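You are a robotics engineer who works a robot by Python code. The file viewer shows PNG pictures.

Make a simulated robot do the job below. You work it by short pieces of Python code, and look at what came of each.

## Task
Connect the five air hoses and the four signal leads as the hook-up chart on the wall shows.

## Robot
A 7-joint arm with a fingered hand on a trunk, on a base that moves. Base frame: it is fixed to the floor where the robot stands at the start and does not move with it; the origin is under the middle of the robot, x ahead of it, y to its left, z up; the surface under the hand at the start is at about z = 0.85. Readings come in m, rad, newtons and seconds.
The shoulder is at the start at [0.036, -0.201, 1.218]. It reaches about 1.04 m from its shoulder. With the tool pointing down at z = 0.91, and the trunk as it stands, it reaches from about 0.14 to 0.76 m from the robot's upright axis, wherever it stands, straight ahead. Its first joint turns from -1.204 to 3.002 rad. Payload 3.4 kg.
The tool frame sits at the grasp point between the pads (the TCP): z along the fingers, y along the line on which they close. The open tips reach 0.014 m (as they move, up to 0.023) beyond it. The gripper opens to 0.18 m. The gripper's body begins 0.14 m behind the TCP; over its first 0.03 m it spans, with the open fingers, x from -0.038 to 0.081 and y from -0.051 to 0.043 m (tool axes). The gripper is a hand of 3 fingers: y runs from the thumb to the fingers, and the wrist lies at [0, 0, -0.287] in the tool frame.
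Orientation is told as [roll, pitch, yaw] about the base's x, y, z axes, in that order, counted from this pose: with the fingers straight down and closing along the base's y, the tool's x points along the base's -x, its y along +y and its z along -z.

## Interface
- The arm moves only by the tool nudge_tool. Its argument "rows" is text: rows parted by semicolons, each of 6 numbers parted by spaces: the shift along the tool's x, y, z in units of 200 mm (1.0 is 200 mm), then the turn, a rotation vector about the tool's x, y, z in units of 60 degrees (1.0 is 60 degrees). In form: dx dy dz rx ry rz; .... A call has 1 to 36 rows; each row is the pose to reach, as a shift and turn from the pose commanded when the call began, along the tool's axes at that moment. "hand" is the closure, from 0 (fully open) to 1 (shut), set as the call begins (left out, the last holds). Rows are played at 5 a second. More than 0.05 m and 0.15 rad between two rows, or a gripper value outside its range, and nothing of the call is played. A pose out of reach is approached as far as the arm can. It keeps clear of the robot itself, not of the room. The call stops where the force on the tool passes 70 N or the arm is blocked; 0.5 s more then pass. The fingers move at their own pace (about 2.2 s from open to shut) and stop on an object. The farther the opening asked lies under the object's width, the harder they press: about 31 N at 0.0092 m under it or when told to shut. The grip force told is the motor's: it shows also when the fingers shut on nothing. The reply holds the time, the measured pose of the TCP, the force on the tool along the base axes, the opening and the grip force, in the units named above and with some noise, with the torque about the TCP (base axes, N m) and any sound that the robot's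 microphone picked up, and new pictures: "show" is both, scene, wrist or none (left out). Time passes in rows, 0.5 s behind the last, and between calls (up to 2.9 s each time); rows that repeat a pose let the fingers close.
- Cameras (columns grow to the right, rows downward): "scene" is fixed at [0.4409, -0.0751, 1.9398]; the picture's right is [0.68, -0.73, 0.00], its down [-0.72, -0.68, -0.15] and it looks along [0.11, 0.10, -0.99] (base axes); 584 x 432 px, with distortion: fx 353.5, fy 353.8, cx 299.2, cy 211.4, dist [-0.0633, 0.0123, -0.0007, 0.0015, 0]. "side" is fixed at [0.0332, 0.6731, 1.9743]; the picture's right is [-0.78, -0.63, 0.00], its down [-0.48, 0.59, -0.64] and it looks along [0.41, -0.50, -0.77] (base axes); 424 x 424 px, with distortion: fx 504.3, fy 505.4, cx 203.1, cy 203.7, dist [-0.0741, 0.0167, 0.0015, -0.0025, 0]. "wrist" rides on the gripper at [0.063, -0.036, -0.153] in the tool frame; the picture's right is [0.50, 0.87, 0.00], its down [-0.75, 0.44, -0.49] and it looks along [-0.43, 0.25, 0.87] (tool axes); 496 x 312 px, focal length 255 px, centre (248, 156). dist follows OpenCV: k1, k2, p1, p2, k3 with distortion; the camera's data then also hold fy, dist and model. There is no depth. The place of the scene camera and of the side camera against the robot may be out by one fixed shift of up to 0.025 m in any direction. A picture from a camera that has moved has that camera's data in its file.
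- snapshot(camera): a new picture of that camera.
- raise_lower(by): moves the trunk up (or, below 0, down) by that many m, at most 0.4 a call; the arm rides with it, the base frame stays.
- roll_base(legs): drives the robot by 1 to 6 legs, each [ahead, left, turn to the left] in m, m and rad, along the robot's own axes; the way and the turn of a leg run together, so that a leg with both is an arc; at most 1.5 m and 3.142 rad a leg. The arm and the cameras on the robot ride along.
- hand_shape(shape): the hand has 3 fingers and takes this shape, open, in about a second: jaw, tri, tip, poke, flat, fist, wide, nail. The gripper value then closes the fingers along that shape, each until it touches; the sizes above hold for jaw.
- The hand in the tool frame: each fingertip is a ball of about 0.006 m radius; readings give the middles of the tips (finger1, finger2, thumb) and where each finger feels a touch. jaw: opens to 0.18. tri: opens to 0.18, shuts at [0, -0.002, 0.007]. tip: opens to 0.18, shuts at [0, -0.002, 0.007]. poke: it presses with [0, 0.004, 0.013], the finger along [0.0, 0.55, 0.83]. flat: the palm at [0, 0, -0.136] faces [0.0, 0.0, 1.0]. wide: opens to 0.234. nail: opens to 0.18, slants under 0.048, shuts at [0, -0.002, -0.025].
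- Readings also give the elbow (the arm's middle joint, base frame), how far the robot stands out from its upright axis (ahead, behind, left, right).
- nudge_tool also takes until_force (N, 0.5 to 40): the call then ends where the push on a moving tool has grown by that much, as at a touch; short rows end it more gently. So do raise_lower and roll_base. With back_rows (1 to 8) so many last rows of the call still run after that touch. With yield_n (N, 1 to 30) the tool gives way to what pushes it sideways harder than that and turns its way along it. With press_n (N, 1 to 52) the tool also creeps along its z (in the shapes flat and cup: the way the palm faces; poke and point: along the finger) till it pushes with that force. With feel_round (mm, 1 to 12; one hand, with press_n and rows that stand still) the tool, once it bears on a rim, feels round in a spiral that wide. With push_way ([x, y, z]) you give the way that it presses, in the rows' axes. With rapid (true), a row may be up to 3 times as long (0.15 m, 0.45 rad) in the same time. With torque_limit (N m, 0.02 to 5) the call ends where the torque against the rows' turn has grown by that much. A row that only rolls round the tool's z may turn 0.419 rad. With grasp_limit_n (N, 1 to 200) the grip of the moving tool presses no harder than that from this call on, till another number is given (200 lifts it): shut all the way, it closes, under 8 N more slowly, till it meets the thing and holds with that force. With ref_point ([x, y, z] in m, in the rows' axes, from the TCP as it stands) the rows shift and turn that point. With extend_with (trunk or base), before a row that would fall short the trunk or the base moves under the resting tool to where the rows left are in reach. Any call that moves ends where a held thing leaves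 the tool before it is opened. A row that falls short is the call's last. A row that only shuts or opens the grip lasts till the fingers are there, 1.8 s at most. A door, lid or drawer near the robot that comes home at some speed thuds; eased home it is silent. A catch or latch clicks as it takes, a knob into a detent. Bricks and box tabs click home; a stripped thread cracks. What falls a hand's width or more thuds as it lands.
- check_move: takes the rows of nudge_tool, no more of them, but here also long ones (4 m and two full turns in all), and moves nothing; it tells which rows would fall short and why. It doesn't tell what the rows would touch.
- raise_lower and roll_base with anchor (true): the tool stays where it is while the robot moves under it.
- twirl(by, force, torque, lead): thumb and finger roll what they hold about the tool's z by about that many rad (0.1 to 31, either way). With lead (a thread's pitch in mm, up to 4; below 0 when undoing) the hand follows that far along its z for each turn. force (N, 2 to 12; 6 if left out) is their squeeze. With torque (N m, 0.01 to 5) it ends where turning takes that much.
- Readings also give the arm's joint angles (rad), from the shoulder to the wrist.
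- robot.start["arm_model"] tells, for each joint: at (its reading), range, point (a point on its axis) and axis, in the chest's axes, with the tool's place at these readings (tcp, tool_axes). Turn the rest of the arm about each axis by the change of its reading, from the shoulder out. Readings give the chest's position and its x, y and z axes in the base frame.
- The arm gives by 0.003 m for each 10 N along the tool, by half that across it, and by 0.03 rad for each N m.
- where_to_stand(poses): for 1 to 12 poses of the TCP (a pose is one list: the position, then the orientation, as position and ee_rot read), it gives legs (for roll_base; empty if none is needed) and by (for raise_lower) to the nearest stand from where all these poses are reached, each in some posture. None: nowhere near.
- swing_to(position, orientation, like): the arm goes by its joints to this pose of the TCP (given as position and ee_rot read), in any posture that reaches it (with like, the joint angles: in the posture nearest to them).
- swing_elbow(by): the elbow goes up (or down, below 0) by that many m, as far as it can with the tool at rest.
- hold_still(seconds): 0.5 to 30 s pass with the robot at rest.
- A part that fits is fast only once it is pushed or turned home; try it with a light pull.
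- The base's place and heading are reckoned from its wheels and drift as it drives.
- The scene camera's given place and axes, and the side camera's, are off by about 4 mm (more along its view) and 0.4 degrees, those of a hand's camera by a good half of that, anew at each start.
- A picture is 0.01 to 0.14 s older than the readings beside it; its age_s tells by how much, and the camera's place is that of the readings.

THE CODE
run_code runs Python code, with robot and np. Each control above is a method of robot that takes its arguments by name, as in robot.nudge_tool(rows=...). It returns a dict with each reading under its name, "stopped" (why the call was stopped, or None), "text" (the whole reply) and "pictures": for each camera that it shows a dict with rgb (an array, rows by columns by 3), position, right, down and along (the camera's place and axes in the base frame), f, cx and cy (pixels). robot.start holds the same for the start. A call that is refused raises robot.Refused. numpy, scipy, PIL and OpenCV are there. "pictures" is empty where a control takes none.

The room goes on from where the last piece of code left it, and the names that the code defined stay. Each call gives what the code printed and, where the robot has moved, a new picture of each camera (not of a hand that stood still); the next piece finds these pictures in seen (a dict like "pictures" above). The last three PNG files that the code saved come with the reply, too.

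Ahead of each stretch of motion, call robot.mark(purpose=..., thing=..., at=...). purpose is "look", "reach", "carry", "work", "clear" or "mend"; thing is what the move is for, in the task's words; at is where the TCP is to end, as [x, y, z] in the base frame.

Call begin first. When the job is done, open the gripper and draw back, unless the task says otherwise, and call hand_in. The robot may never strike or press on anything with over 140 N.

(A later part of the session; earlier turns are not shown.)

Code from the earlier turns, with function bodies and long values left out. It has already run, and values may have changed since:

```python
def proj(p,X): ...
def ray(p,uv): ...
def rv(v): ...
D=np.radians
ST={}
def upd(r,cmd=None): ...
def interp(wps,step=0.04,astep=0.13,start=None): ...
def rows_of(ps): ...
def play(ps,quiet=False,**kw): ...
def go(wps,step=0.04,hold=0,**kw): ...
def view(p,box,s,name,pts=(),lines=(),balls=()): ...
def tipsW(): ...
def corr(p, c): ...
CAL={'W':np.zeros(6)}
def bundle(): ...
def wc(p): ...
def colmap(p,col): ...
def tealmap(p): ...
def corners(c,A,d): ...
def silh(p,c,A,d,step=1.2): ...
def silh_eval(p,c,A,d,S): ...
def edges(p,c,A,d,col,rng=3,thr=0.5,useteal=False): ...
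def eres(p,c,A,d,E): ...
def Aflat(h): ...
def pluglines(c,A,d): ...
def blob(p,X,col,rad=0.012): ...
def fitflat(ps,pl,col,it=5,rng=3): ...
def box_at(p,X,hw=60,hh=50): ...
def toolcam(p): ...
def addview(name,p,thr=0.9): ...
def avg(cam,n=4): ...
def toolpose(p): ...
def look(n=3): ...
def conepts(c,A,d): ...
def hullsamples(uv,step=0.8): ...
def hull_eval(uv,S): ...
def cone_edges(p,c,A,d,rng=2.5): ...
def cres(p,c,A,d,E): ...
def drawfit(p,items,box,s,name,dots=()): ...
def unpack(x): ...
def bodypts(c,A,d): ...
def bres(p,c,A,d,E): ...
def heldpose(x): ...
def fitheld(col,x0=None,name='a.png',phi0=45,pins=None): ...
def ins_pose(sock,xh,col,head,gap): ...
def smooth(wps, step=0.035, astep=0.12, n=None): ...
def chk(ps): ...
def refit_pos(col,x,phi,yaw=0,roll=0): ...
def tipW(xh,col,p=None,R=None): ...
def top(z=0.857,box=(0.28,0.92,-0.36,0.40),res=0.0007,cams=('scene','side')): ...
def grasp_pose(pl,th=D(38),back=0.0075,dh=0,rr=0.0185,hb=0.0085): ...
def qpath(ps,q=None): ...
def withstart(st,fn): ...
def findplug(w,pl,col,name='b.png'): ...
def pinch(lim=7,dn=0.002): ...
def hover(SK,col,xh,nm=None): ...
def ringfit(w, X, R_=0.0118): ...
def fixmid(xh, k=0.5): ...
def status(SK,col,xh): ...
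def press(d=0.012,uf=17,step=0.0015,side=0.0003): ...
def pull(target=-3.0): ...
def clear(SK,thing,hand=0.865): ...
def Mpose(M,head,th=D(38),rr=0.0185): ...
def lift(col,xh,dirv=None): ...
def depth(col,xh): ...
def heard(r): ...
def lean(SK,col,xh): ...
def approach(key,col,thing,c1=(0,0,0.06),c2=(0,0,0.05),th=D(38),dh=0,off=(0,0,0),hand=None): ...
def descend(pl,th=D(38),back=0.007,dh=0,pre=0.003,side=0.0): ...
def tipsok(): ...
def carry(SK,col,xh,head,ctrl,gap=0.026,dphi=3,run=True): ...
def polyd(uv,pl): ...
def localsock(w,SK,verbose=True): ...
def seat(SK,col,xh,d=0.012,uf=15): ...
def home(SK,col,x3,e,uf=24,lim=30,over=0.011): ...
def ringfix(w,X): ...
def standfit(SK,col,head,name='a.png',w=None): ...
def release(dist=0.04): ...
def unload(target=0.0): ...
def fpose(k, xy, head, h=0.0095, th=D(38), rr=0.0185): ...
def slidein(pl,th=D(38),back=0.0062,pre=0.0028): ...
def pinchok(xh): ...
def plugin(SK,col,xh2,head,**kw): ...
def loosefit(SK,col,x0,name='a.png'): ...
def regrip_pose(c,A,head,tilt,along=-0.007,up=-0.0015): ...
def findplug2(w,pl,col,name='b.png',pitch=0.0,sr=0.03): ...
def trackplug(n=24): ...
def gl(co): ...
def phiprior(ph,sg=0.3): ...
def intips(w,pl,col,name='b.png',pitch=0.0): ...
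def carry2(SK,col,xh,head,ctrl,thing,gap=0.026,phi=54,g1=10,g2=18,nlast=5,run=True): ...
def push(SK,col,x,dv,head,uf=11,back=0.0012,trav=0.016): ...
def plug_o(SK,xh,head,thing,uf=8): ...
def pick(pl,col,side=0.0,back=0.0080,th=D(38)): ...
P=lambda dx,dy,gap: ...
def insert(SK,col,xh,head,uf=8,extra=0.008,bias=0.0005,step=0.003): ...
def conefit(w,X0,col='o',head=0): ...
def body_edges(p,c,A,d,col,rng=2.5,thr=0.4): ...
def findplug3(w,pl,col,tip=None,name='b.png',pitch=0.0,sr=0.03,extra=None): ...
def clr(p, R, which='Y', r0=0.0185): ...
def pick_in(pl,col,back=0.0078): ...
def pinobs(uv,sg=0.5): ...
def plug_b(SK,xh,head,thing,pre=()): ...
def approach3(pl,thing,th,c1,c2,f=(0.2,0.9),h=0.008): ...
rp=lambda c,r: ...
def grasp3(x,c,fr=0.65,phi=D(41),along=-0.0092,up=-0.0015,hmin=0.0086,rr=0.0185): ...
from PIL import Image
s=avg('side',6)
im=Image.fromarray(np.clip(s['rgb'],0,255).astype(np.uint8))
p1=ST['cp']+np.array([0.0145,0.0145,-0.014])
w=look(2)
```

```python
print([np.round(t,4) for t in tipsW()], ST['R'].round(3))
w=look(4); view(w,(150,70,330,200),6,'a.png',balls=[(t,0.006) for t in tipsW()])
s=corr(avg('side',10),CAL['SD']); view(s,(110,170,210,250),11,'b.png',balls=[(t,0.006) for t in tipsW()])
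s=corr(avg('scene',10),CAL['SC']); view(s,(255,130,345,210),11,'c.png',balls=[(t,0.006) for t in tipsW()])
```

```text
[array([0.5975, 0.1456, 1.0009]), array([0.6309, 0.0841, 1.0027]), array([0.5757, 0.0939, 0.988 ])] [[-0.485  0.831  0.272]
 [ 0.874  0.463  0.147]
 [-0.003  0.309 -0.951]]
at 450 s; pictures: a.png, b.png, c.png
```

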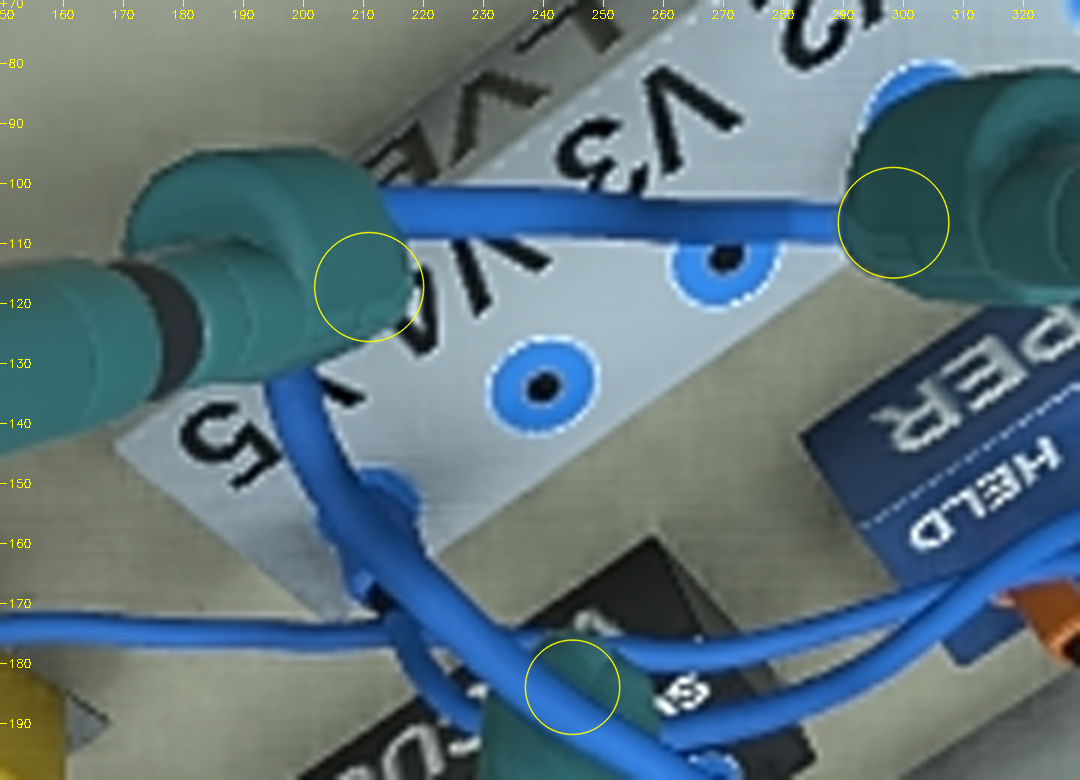

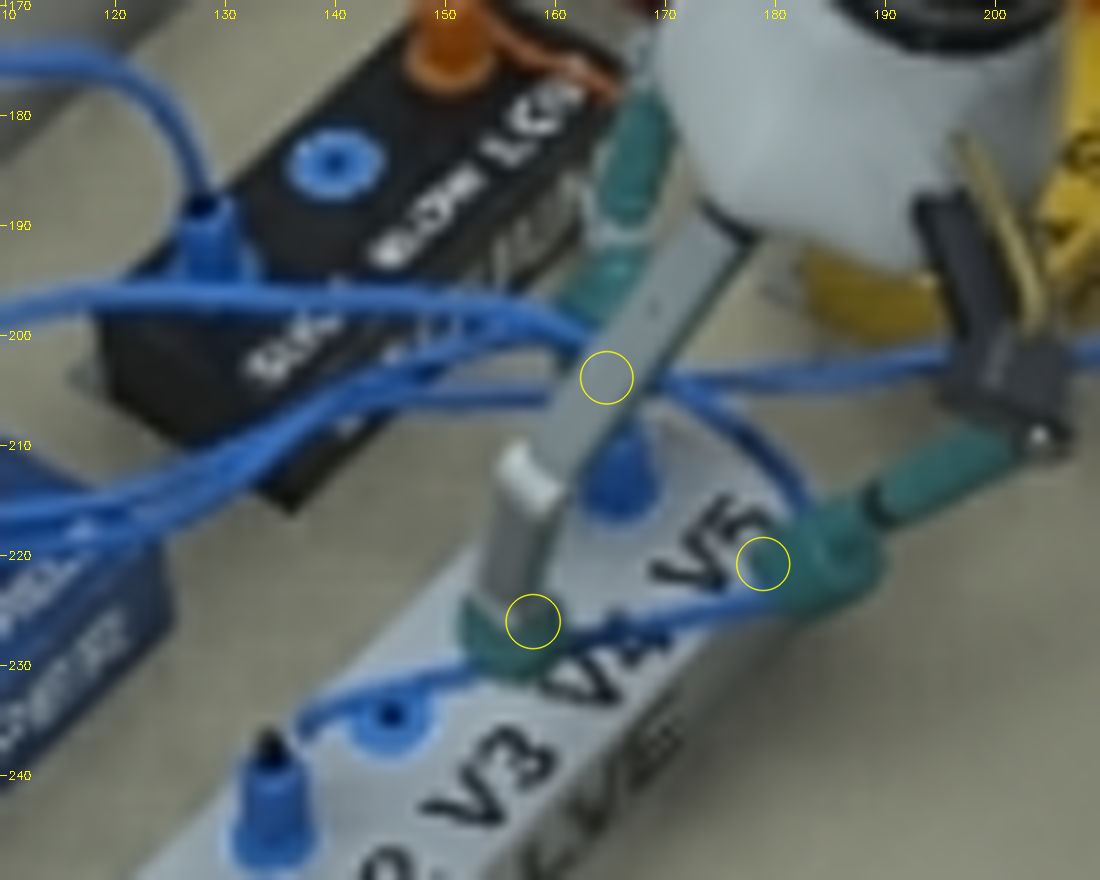

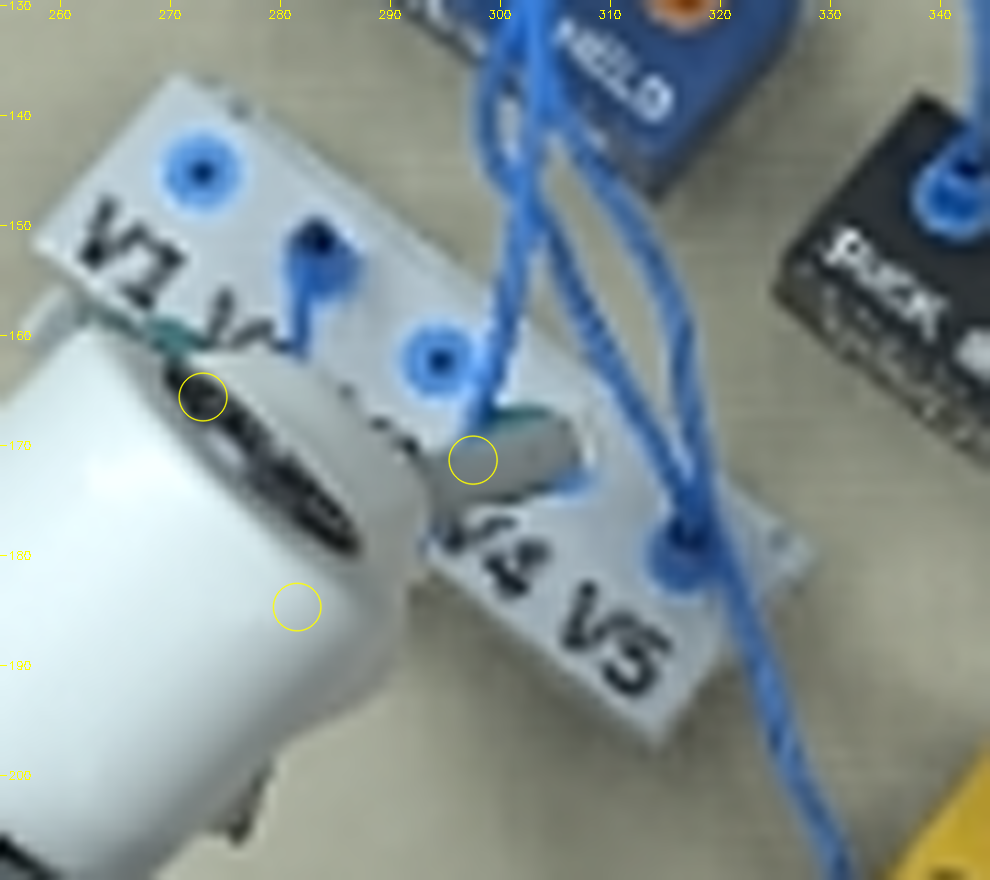

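```python
p1=ST['cp']+np.array([0.0167,0.015,-0.011])
robot.mark(purpose='mend',thing='free the thumb from air hose V2-GRIPPER OPEN',at=[float(x) for x in p1])
r=go([(p1,ST['cR'],0.0065)],hold=2)
def three(n=''):
    w=look(4); view(w,(120,50,360,220),4.5,'a.png',balls=[(t,0.006) for t in tipsW()])
    t=tipsW()[2]
    s=corr(avg('side',10),CAL['SD']); u,v=proj(s,t).astype(int); view(s,(u-60,v-45,u+40,v+35),11,'b.png',balls=[(t,0.006) for t in tipsW()])
    s=corr(avg('scene',10),CAL['SC']); u,v=proj(s,t).astype(int); view(s,(u-40,v-60,u+50,v+20),11,'c.png',balls=[(t,0.006) for t in tipsW()])
three()
```

```text
t 451.2 stop None p [0.6072, 0.1144, 0.9931] rpy [0.296, -0.005, -1.061] F [12.2, 9.1, -4.5] T [0.19, -0.41, -0.19] w 0.0674 gf 0.1
   tips [[0.0348, 0.0201, 0.0087], [-0.0352, 0.0199, 0.007], [-0.0003, -0.0414, 0.0083]] q [1.216, 1.009, -1.538, 2.19, 1.005, -1.297, 0.984]
   > mean force: [12.98, 9.59, -5.09]
   > joints allow a turn about the tool's z of: [2.094, -4.189]
   > stops so far: 1, the hardest at 72 N
at 451 s; pictures: scene, wrist, side, a.png, b.png, c.png
```

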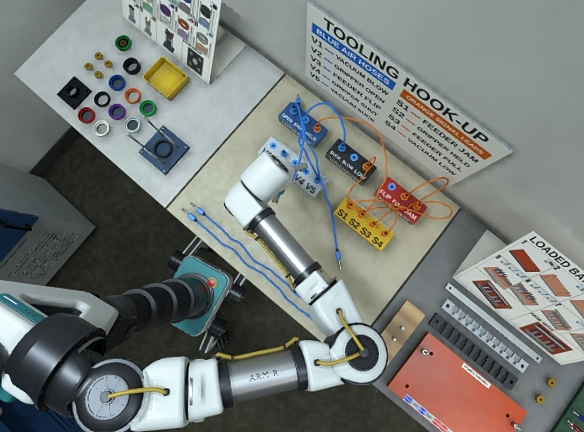

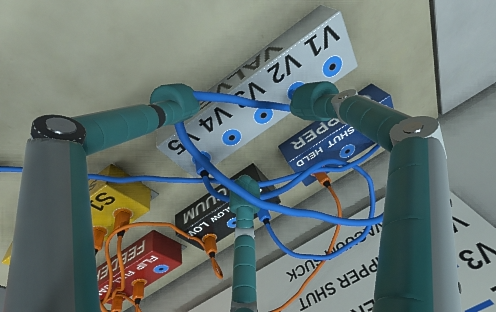

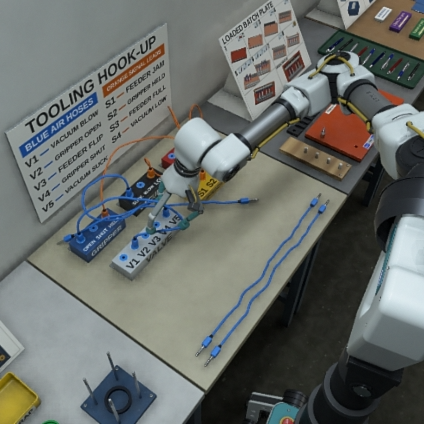

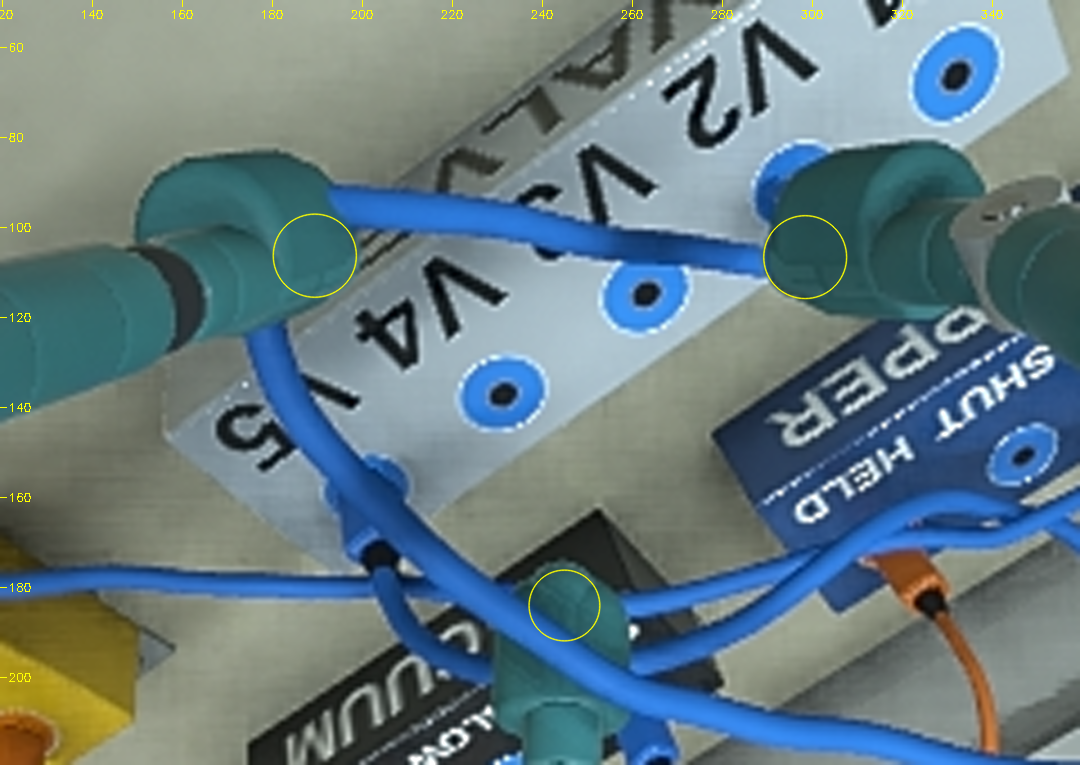

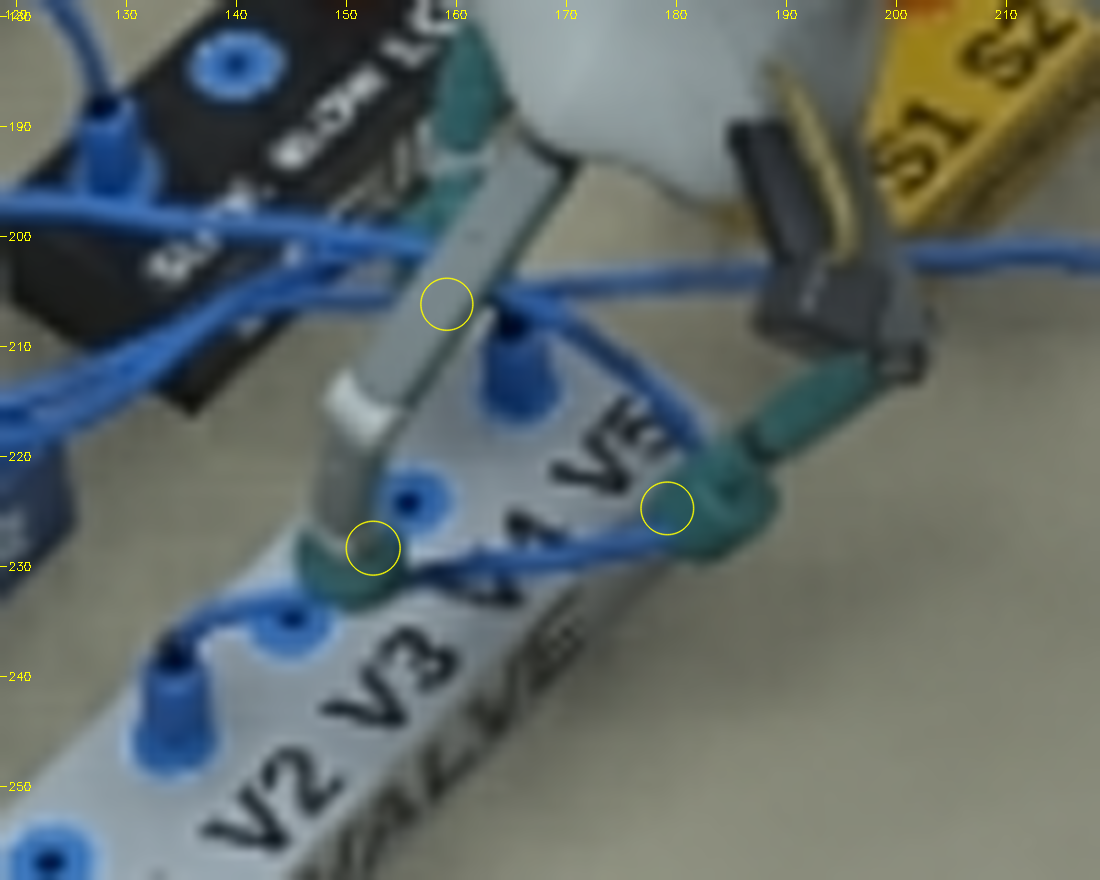

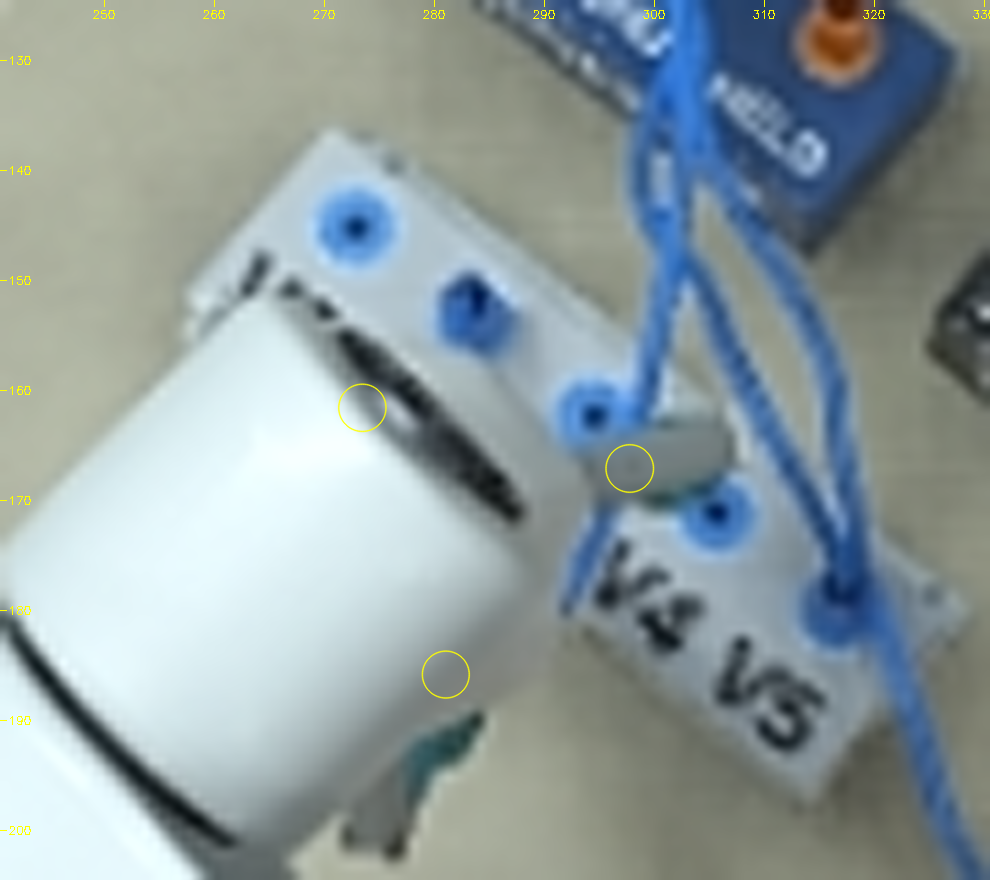

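```python
p1=ST['cp']+np.array([0.018,0.016,-0.002])
robot.mark(purpose='mend',thing='free the thumb from air hose V2-GRIPPER OPEN',at=[float(x) for x in p1])
r=go([(p1,ST['cR'],0.0065)],hold=2)
three()
print([np.round(t,4) for t in tipsW()])
```

```text
t 454.0 stop None p [0.6189, 0.1265, 0.9888] rpy [0.276, -0.006, -1.053] F [-1.6, -1.3, 0.2] T [0.0, 0.02, 0.03] w 0.0255 gf 0.8
   tips [[0.0129, 0.0079, 0.0073], [-0.0131, 0.0067, 0.0067], [0.0002, -0.0194, 0.0074]] q [1.246, 0.944, -1.552, 2.114, 1.047, -1.306, 0.96]
   > mean force: [-0.53, -0.67, 0.51]
   > joints allow a turn about the tool's z of: [2.094, -4.189]
   > stops so far: 1, the hardest at 72 N
[array([0.6196, 0.1432, 0.9859]), array([0.6313, 0.12  , 0.9862]), array([0.6031, 0.1192, 0.9784])]
at 454 s; pictures: scene, wrist, side, a.png, b.png, c.png
```

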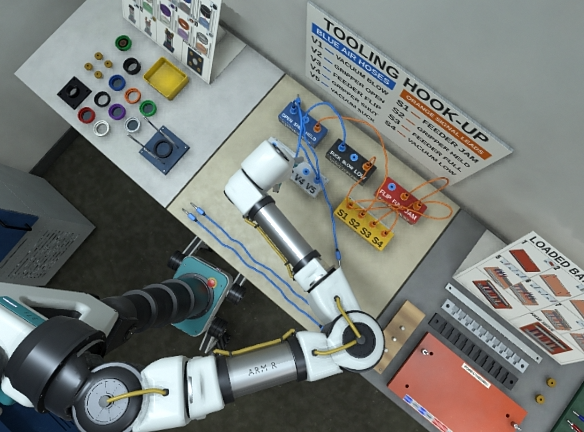

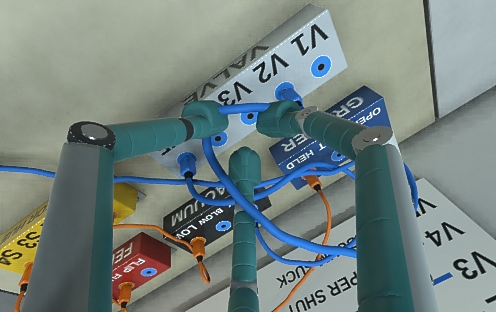

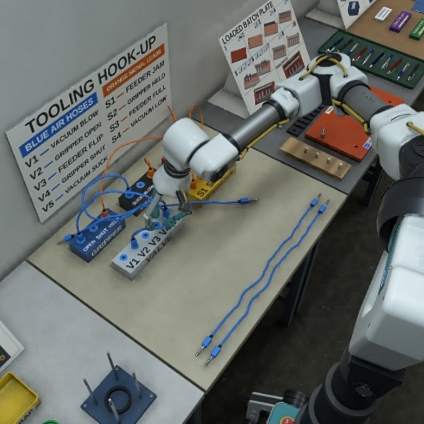

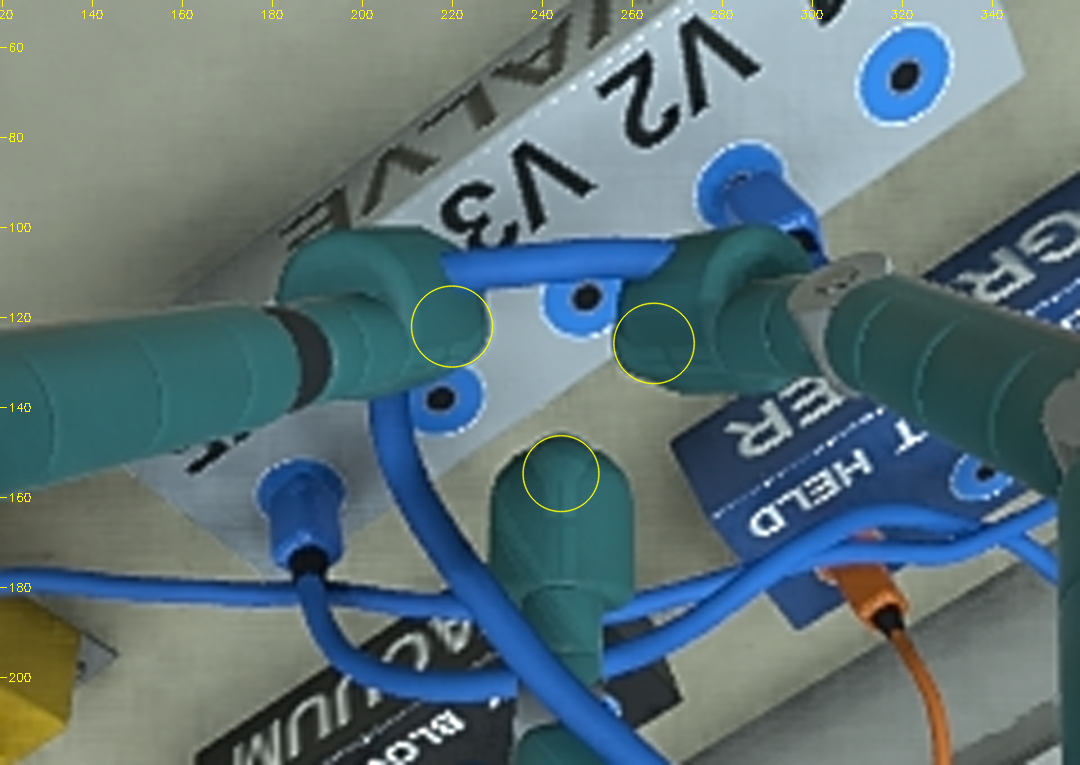

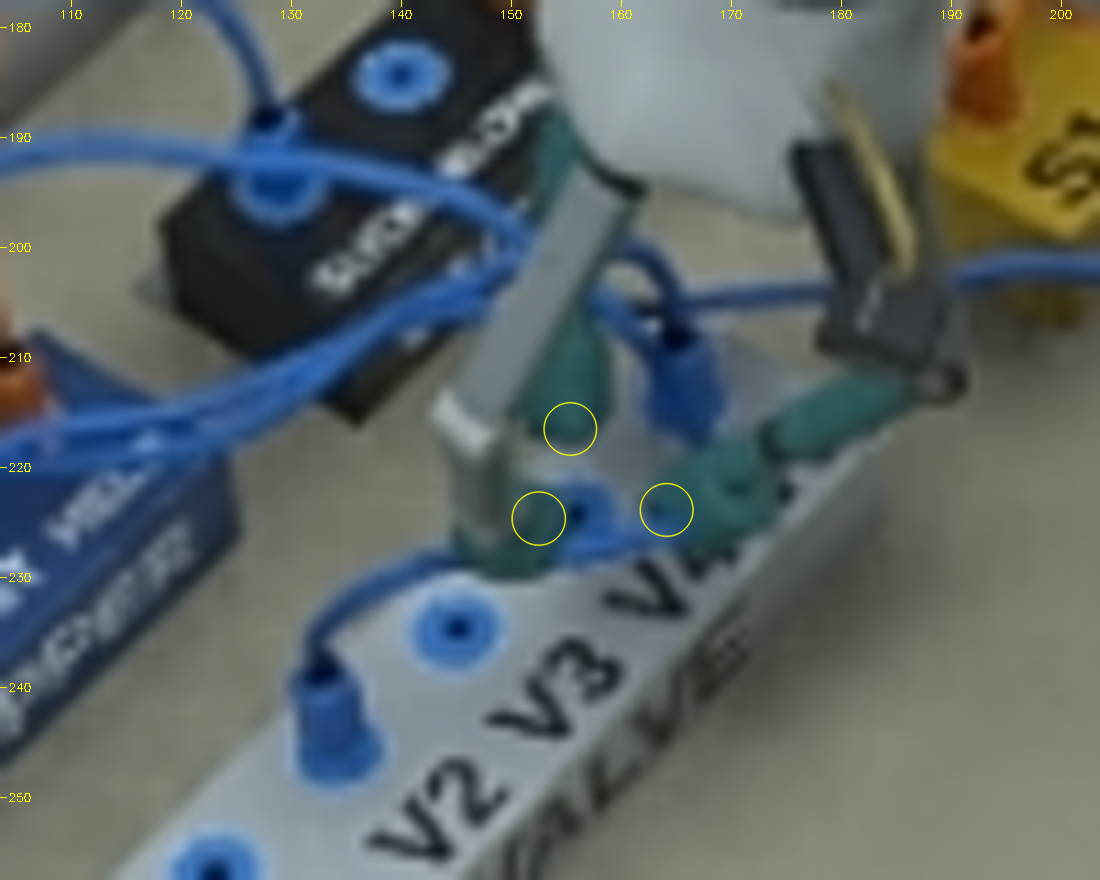

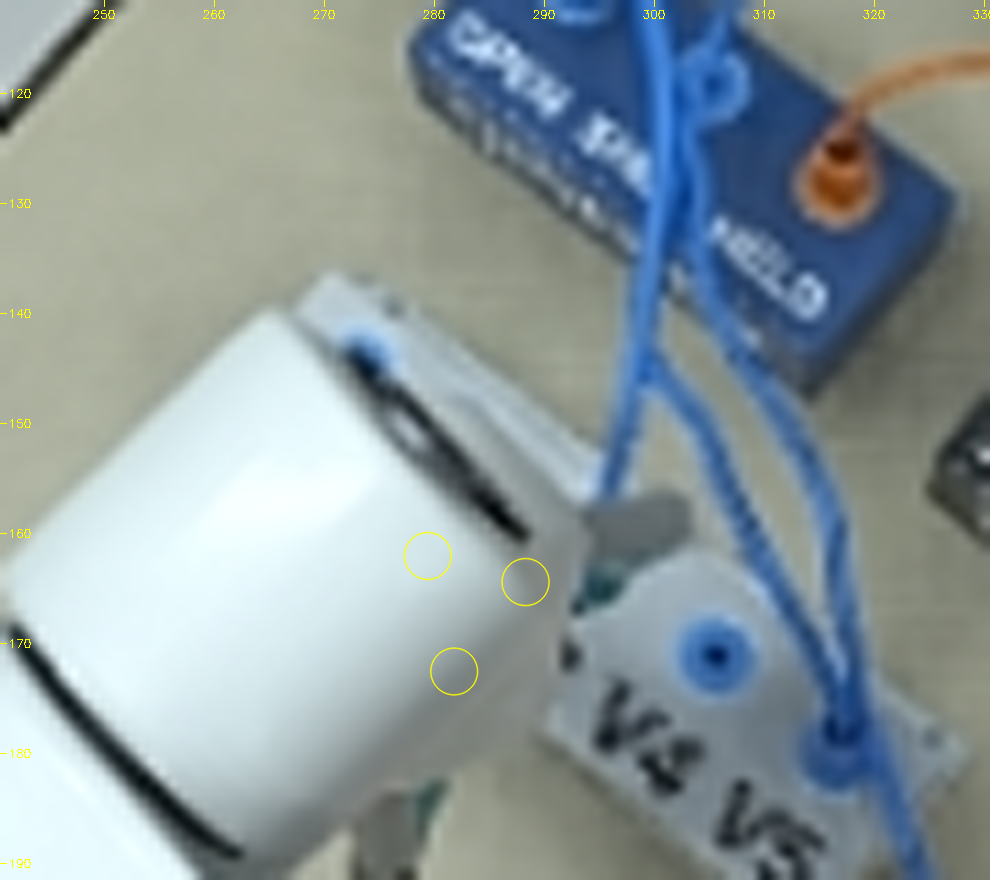

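```python
print(ST['r']['text'])
r=robot.snapshot(camera='wrist'); print(r['text']); print([k for k in r.keys()])
```

```text
time: 454.0
position: [0.6189, 0.1265, 0.9888]
ee_rot: [0.276, -0.006, -1.053]
force: [-1.6, -1.3, 0.2]
mean force: [-0.53, -0.67, 0.51]
torque: [0.0, 0.02, 0.03]
width: 0.0255
gripper_force: 0.8
shape: jaw
fingertips: [[0.0129, 0.0079, 0.0073], [-0.0131, 0.0067, 0.0067], [0.0002, -0.0194, 0.0074]]
joint angles: [1.246, 0.944, -1.552, 2.114, 1.047, -1.306, 0.96]
elbow: [0.4047, -0.2414, 1.299]
joints allow a turn about the tool's z of: [2.094, -4.189]
trunk travel left (down, up): [-0.487, 0.055]
robot x, y, heading: [0.0286, 0.1674, 0.257]
stands out: [0.595, 0.27, 0.262, 0.569]
chest position: [0.036, 0.1646, 1.3812]
chest axes: [[0.9681, 0.2504, -0.004], [-0.2504, 0.9681, 0.0047], [0.0051, -0.0035, 1.0]]
stops so far: 1, the hardest at 72 N
taken
['stopped', 'text', 'taken', 'pictures']
at 454 s; pictures: none, as the robot has not moved
```

```python
robot.mark(purpose='mend',thing='free the thumb from air hose V2-GRIPPER OPEN',at=[float(x) for x in ST['cp']])
r=play([(ST['cp'],ST['cR'])]*3,hand=0.58,grasp_limit_n=200)
three()
print([np.round(t,4) for t in tipsW()])
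```

```text
t 455.9 stop None p [0.6187, 0.1267, 0.9889] rpy [0.278, -0.006, -1.053] F [-0.8, -0.1, 0.3] T [0.0, 0.02, 0.03] w 0.047 gf 1.5
   tips [[0.0239, 0.0143, 0.0063], [-0.0212, 0.0122, 0.0058], [-0.0002, -0.0279, 0.007]] q [1.248, 0.946, -1.553, 2.115, 1.047, -1.304, 0.962]
   > mean force: [0.09, -0.16, 0.45]
   > joints allow a turn about the tool's z of: [2.094, -4.189]
   > stops so far: 1, the hardest at 72 N
[array([0.619 , 0.156 , 0.9886]), array([0.6394, 0.1157, 0.9887]), array([0.5958, 0.115 , 0.9765])]
at 456 s; pictures: scene, wrist, side, a.png, b.png, c.png
```

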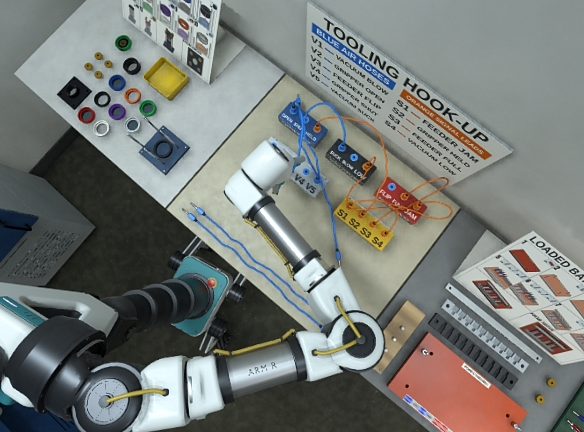

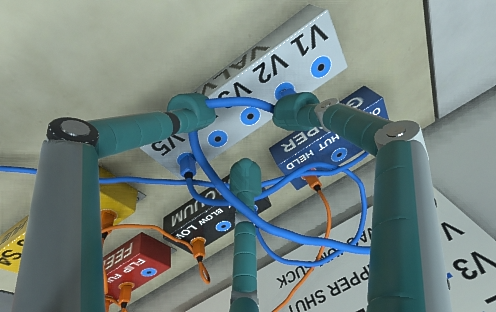

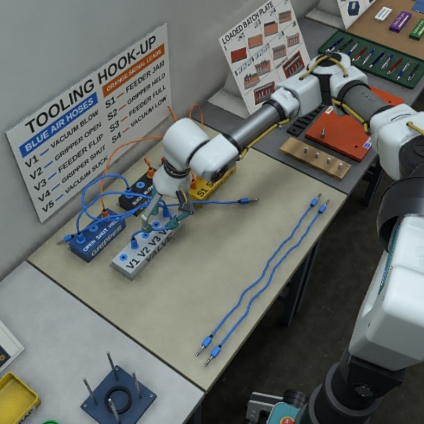

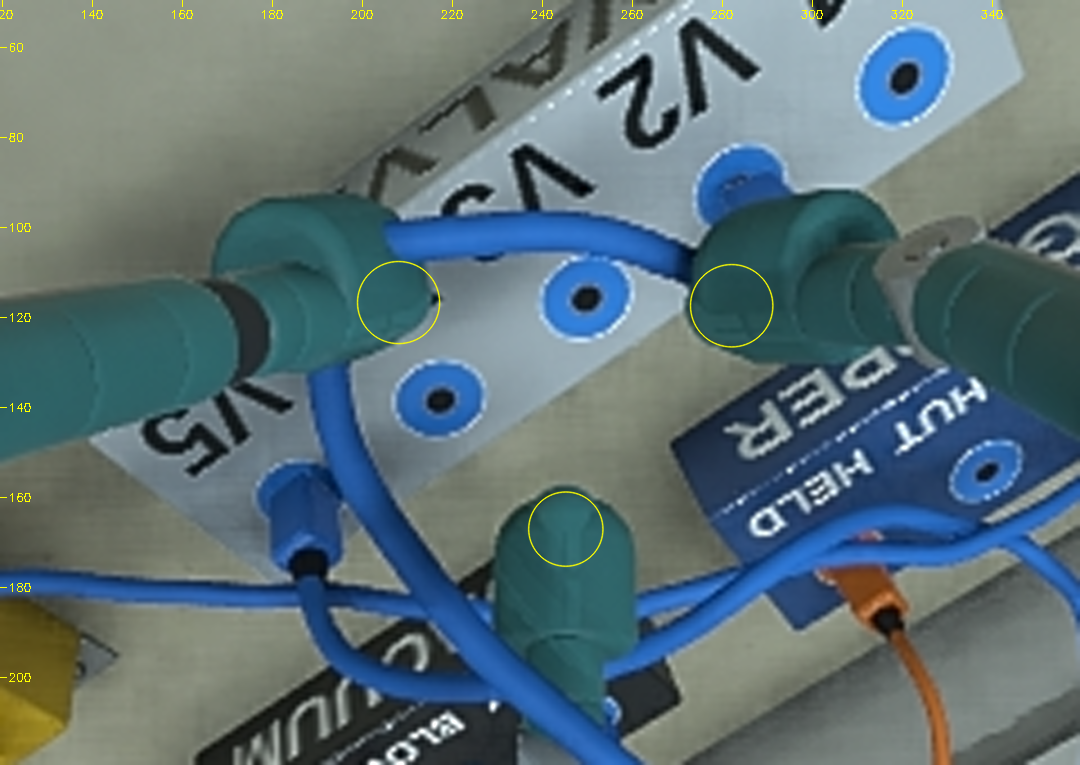

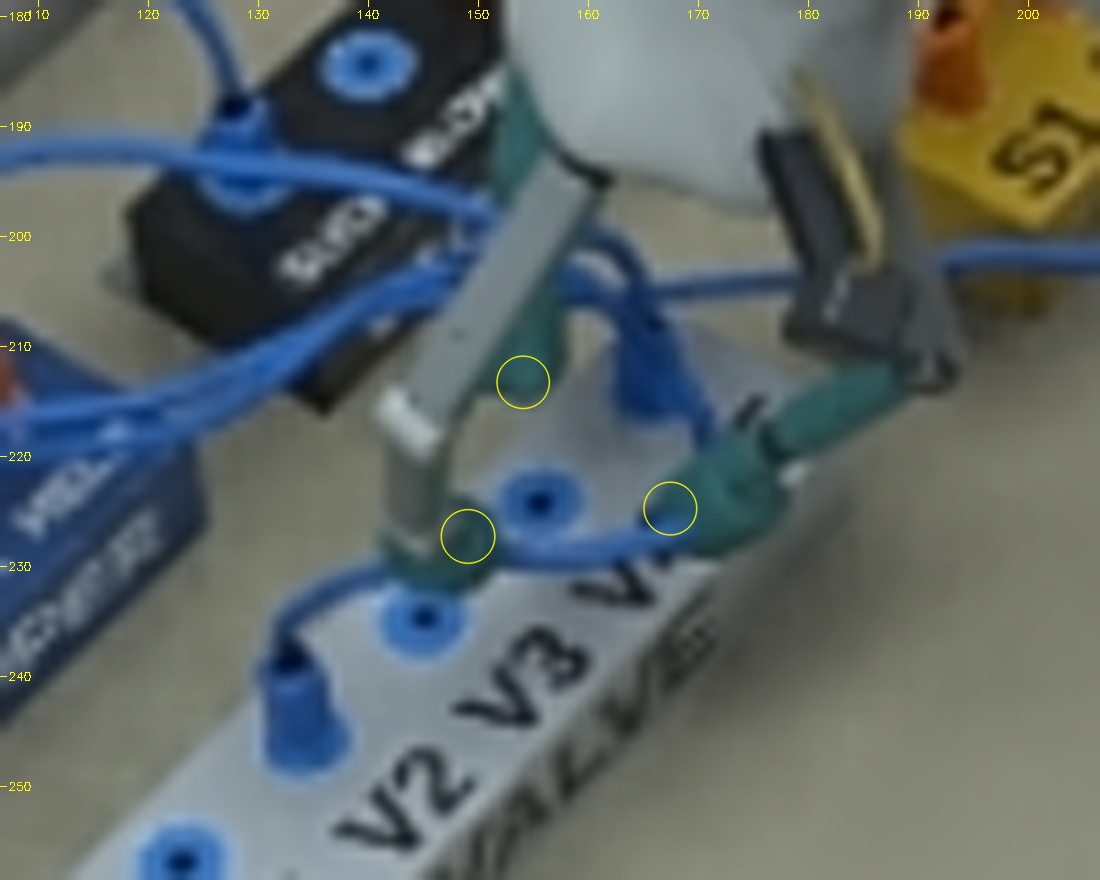

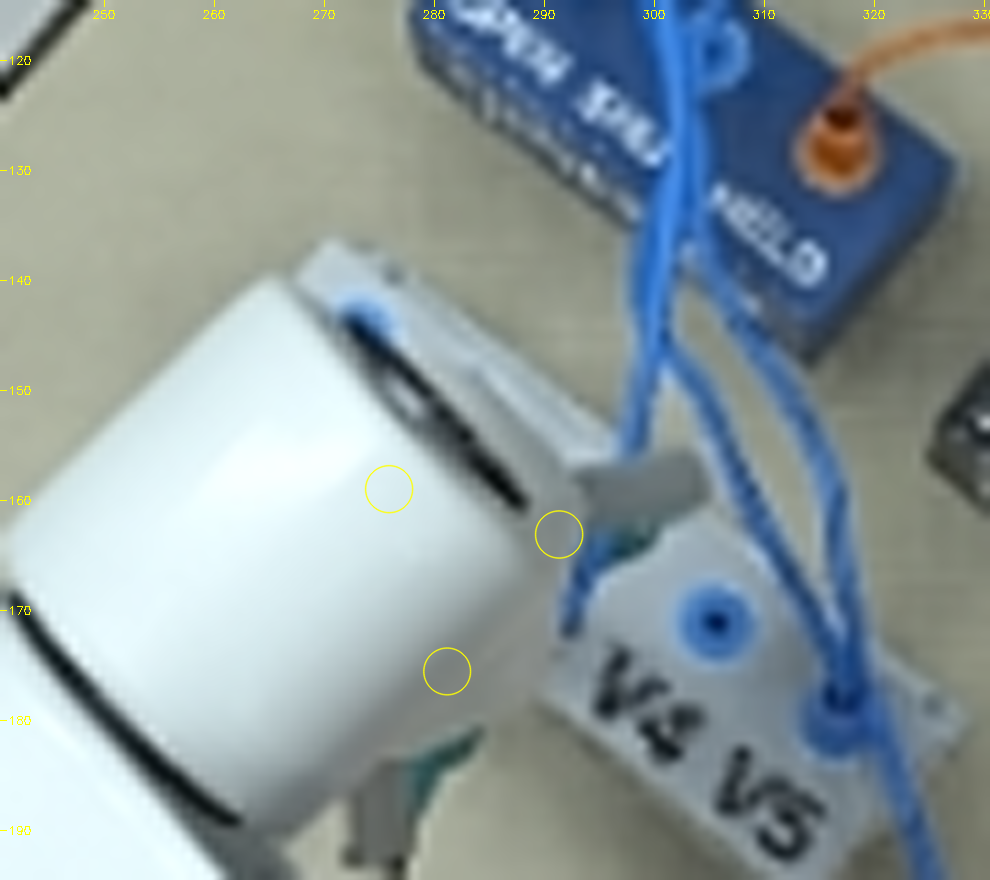

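```python
for i in range(3):
    r=robot.hold_still(seconds=0.5); upd(r,(ST['cp'],ST['cR'])); print(r['time'],r['width'],r['gripper_force'],r['fingertips'],r['force'],[l for l in r['text'].split('\n') if 'touch' in l or 'heard' in l])
```

```text
456.4 0.0456 0.5 [[0.0244, 0.0148, 0.0068], [-0.0224, 0.0124, 0.0074], [-0.0002, -0.0279, 0.007]] [-1.4, -0.5, 1.3] []
456.9 0.0456 0.2 [[0.0244, 0.0148, 0.0068], [-0.0224, 0.0124, 0.0074], [-0.0002, -0.0279, 0.007]] [-0.1, -0.7, 0.8] []
457.4 0.0456 0.3 [[0.0244, 0.0148, 0.0068], [-0.0224, 0.0124, 0.0074], [-0.0002, -0.0279, 0.007]] [-0.5, -0.8, 1.6] []
at 457 s; pictures: scene, wrist, side
```

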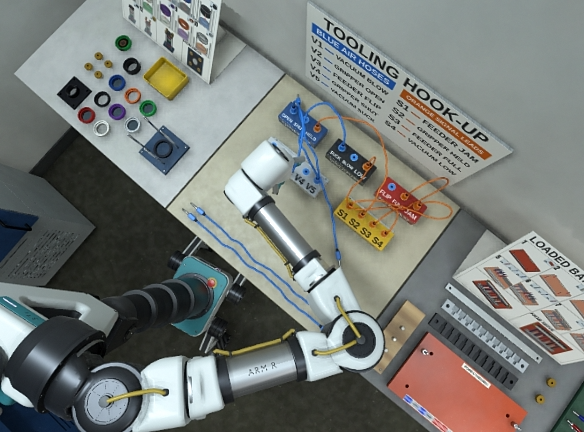

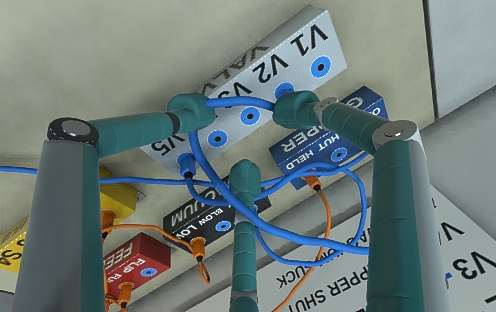

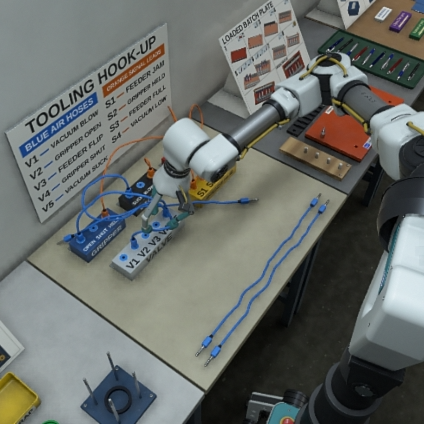

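```python
w=look(4); s=corr(avg('side',16),CAL['SD'])
print([n for n in ('ray','tri','proj','unproj','backproj','onplane','hit') if n in globals()])
view(s,(140,195,190,240),20,'b.png',balls=[(t,0.006) for t in tipsW()])
view(w,(160,85,250,175),11,'a.png',balls=[(t,0.006) for t in tipsW()])
```

```text
['ray', 'tri', 'proj']
at 457 s; pictures: b.png, a.png
```

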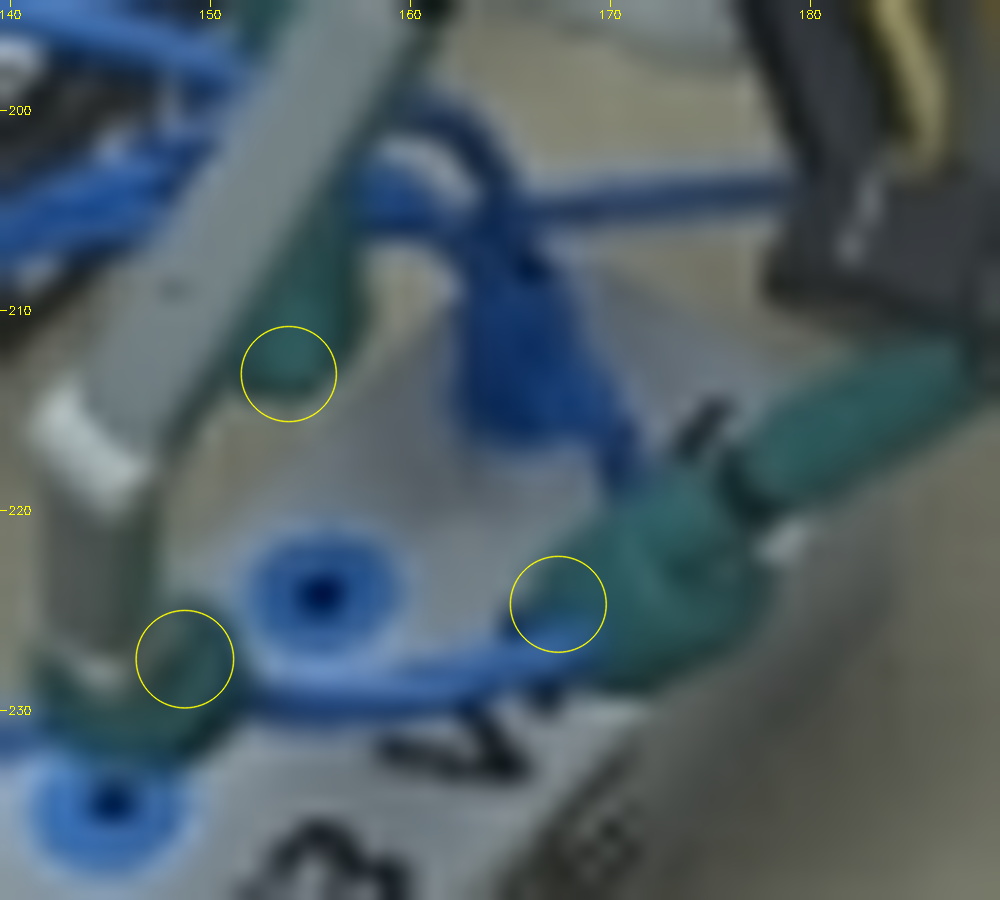

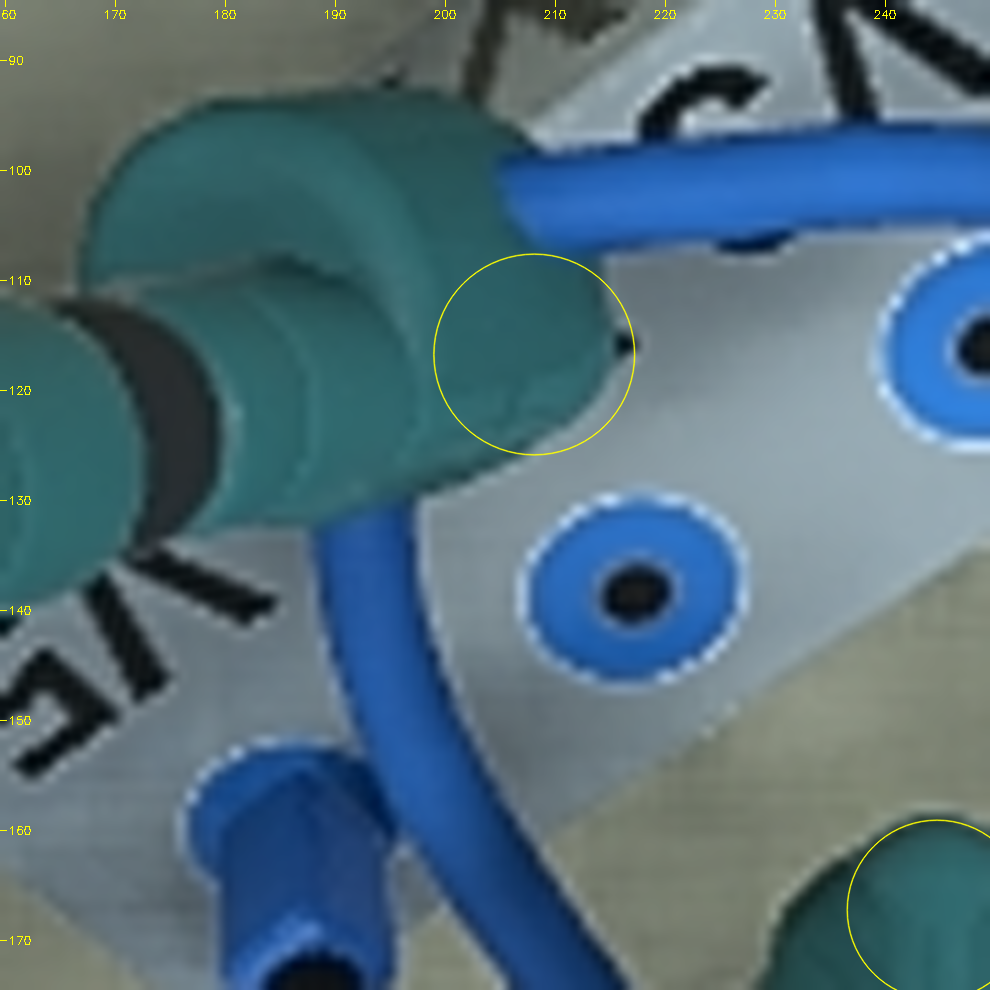

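```python
def curvetri(w,wp,s,sp):
    sp=np.array(sp,float); S=np.concatenate([np.linspace(a,b,30) for a,b in zip(sp,sp[1:])]); out=[]
    for uv in wp:
        d=ray(w,uv); L=np.linspace(0.10,0.26,641); X=w['position']+L[:,None]*d; q=proj(s,X)
        dd=np.linalg.norm(q[:,None]-S[None],axis=2).min(1); i=dd.argmin(); out.append((X[i],dd[i]))
    return out
tb=np.array(ST['r']['fingertips'][2])
for wp,sp in (([(207,103),(215,102.5),(225,101.3),(240,100.3),(260,104)],[(171,225.7),(168,226.7),(164,228.2),(160,229.2),(156,229.5),(152,229.3)]),
              ([(192.8,133),(193.5,142),(196,152),(200,161),(210,178),(228,197)],[(170.7,222),(170.5,218.5),(170,215.5),(168,212),(165,208.5),(162,206),(158,204),(150,198.5)])):
    for X,e in curvetri(w,wp,s,sp): print(((ST['R'].T@(X-ST['p'])-tb)*1e3).round(1),round(e,2))
    print()
```

```text
[ 13.6  -4.9 -15.3] 0.03
[ 15.4  -0.9 -12.9] 0.02
[17.9  4.1 -9.5] 0.02
[22.2 11.9 -7.2] 0.02
[24.7 24.9 -0.8] 0.04

[-12.2  -4.1  -6.9] 0.02
[-14.1  -1.3 -14. ] 0.02
[-15.6   2.5 -21.3] 0.01
[-18.    6.9 -24.9] 0.03
[-23.8  17.  -28.4] 0.02
[-35.7  35.4 -22.7] 0.01
at 457 s; pictures: none, as the robot has not moved
```

```python
T2=np.array([0.6652,0.1753,0.925])
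ax=ST['R'][:,0]
z0=ST['R'][:,2]; print(np.degrees(np.arccos(-z0[2])))
Rn=ST['cR']@rv(np.array([-D(38),0,0]))
if Rn[2,2]<ST['cR'][2,2]: Rn=ST['cR']@rv(np.array([D(38),0,0]))
print(Rn.round(3))
el,az=D(58),D(47); u=np.array([-np.cos(el)*np.cos(az),-np.cos(el)*np.sin(az),np.sin(el)])
print('pull dir in tool',(Rn.T@-u).round(2))
pa=T2+0.10*u-Rn@tb; pb=T2+0.145*u-Rn@tb
ps=interp([(pa,Rn)],0.02,0.09)+interp([(pb,Rn)],0.004,start=(pa,Rn))
print(len(ps),robot.check_move(rows=rows_of(ps))['text'])
robot.mark(purpose='mend',thing='free the thumb from air hose V2-GRIPPER OPEN',at=[float(x) for x in pb])
r=play(ps,until_force=14,hand=0.55)
three(); print(np.linalg.norm(tipsW()[2]-T2))
```

```text
15.88193974336555
[[-0.495  0.51   0.703]
 [ 0.869  0.295  0.397]
 [-0.005  0.808 -0.589]]
pull dir in tool [ 0.16 -0.39  0.91]
20 every row is in reach
fingertips at the last pose, as now bent (base frame): [[0.624, 0.151, 1.082], [0.647, 0.11, 1.081], [0.614, 0.118, 1.047]]
t 462.5 stop None p [0.6263, 0.1261, 1.0701] rpy [0.946, 0.001, -1.053] F [5.4, 4.8, -9.3] T [0.12, -0.33, -0.03] w 0.0466 gf 1.1
   tips [[0.0236, 0.0131, 0.0073], [-0.0224, 0.0124, 0.0074], [-0.0001, -0.0348, 0.0082]] q [0.929, 1.234, -1.529, 2.367, 0.045, -0.923, 1.377]
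   > joints allow a turn about the tool's z of: [3.316, -4.712]
   > stops so far: 1, the hardest at 72 N
0.13631530885974247
at 463 s; pictures: scene, wrist, side, a.png, b.png, c.png
```

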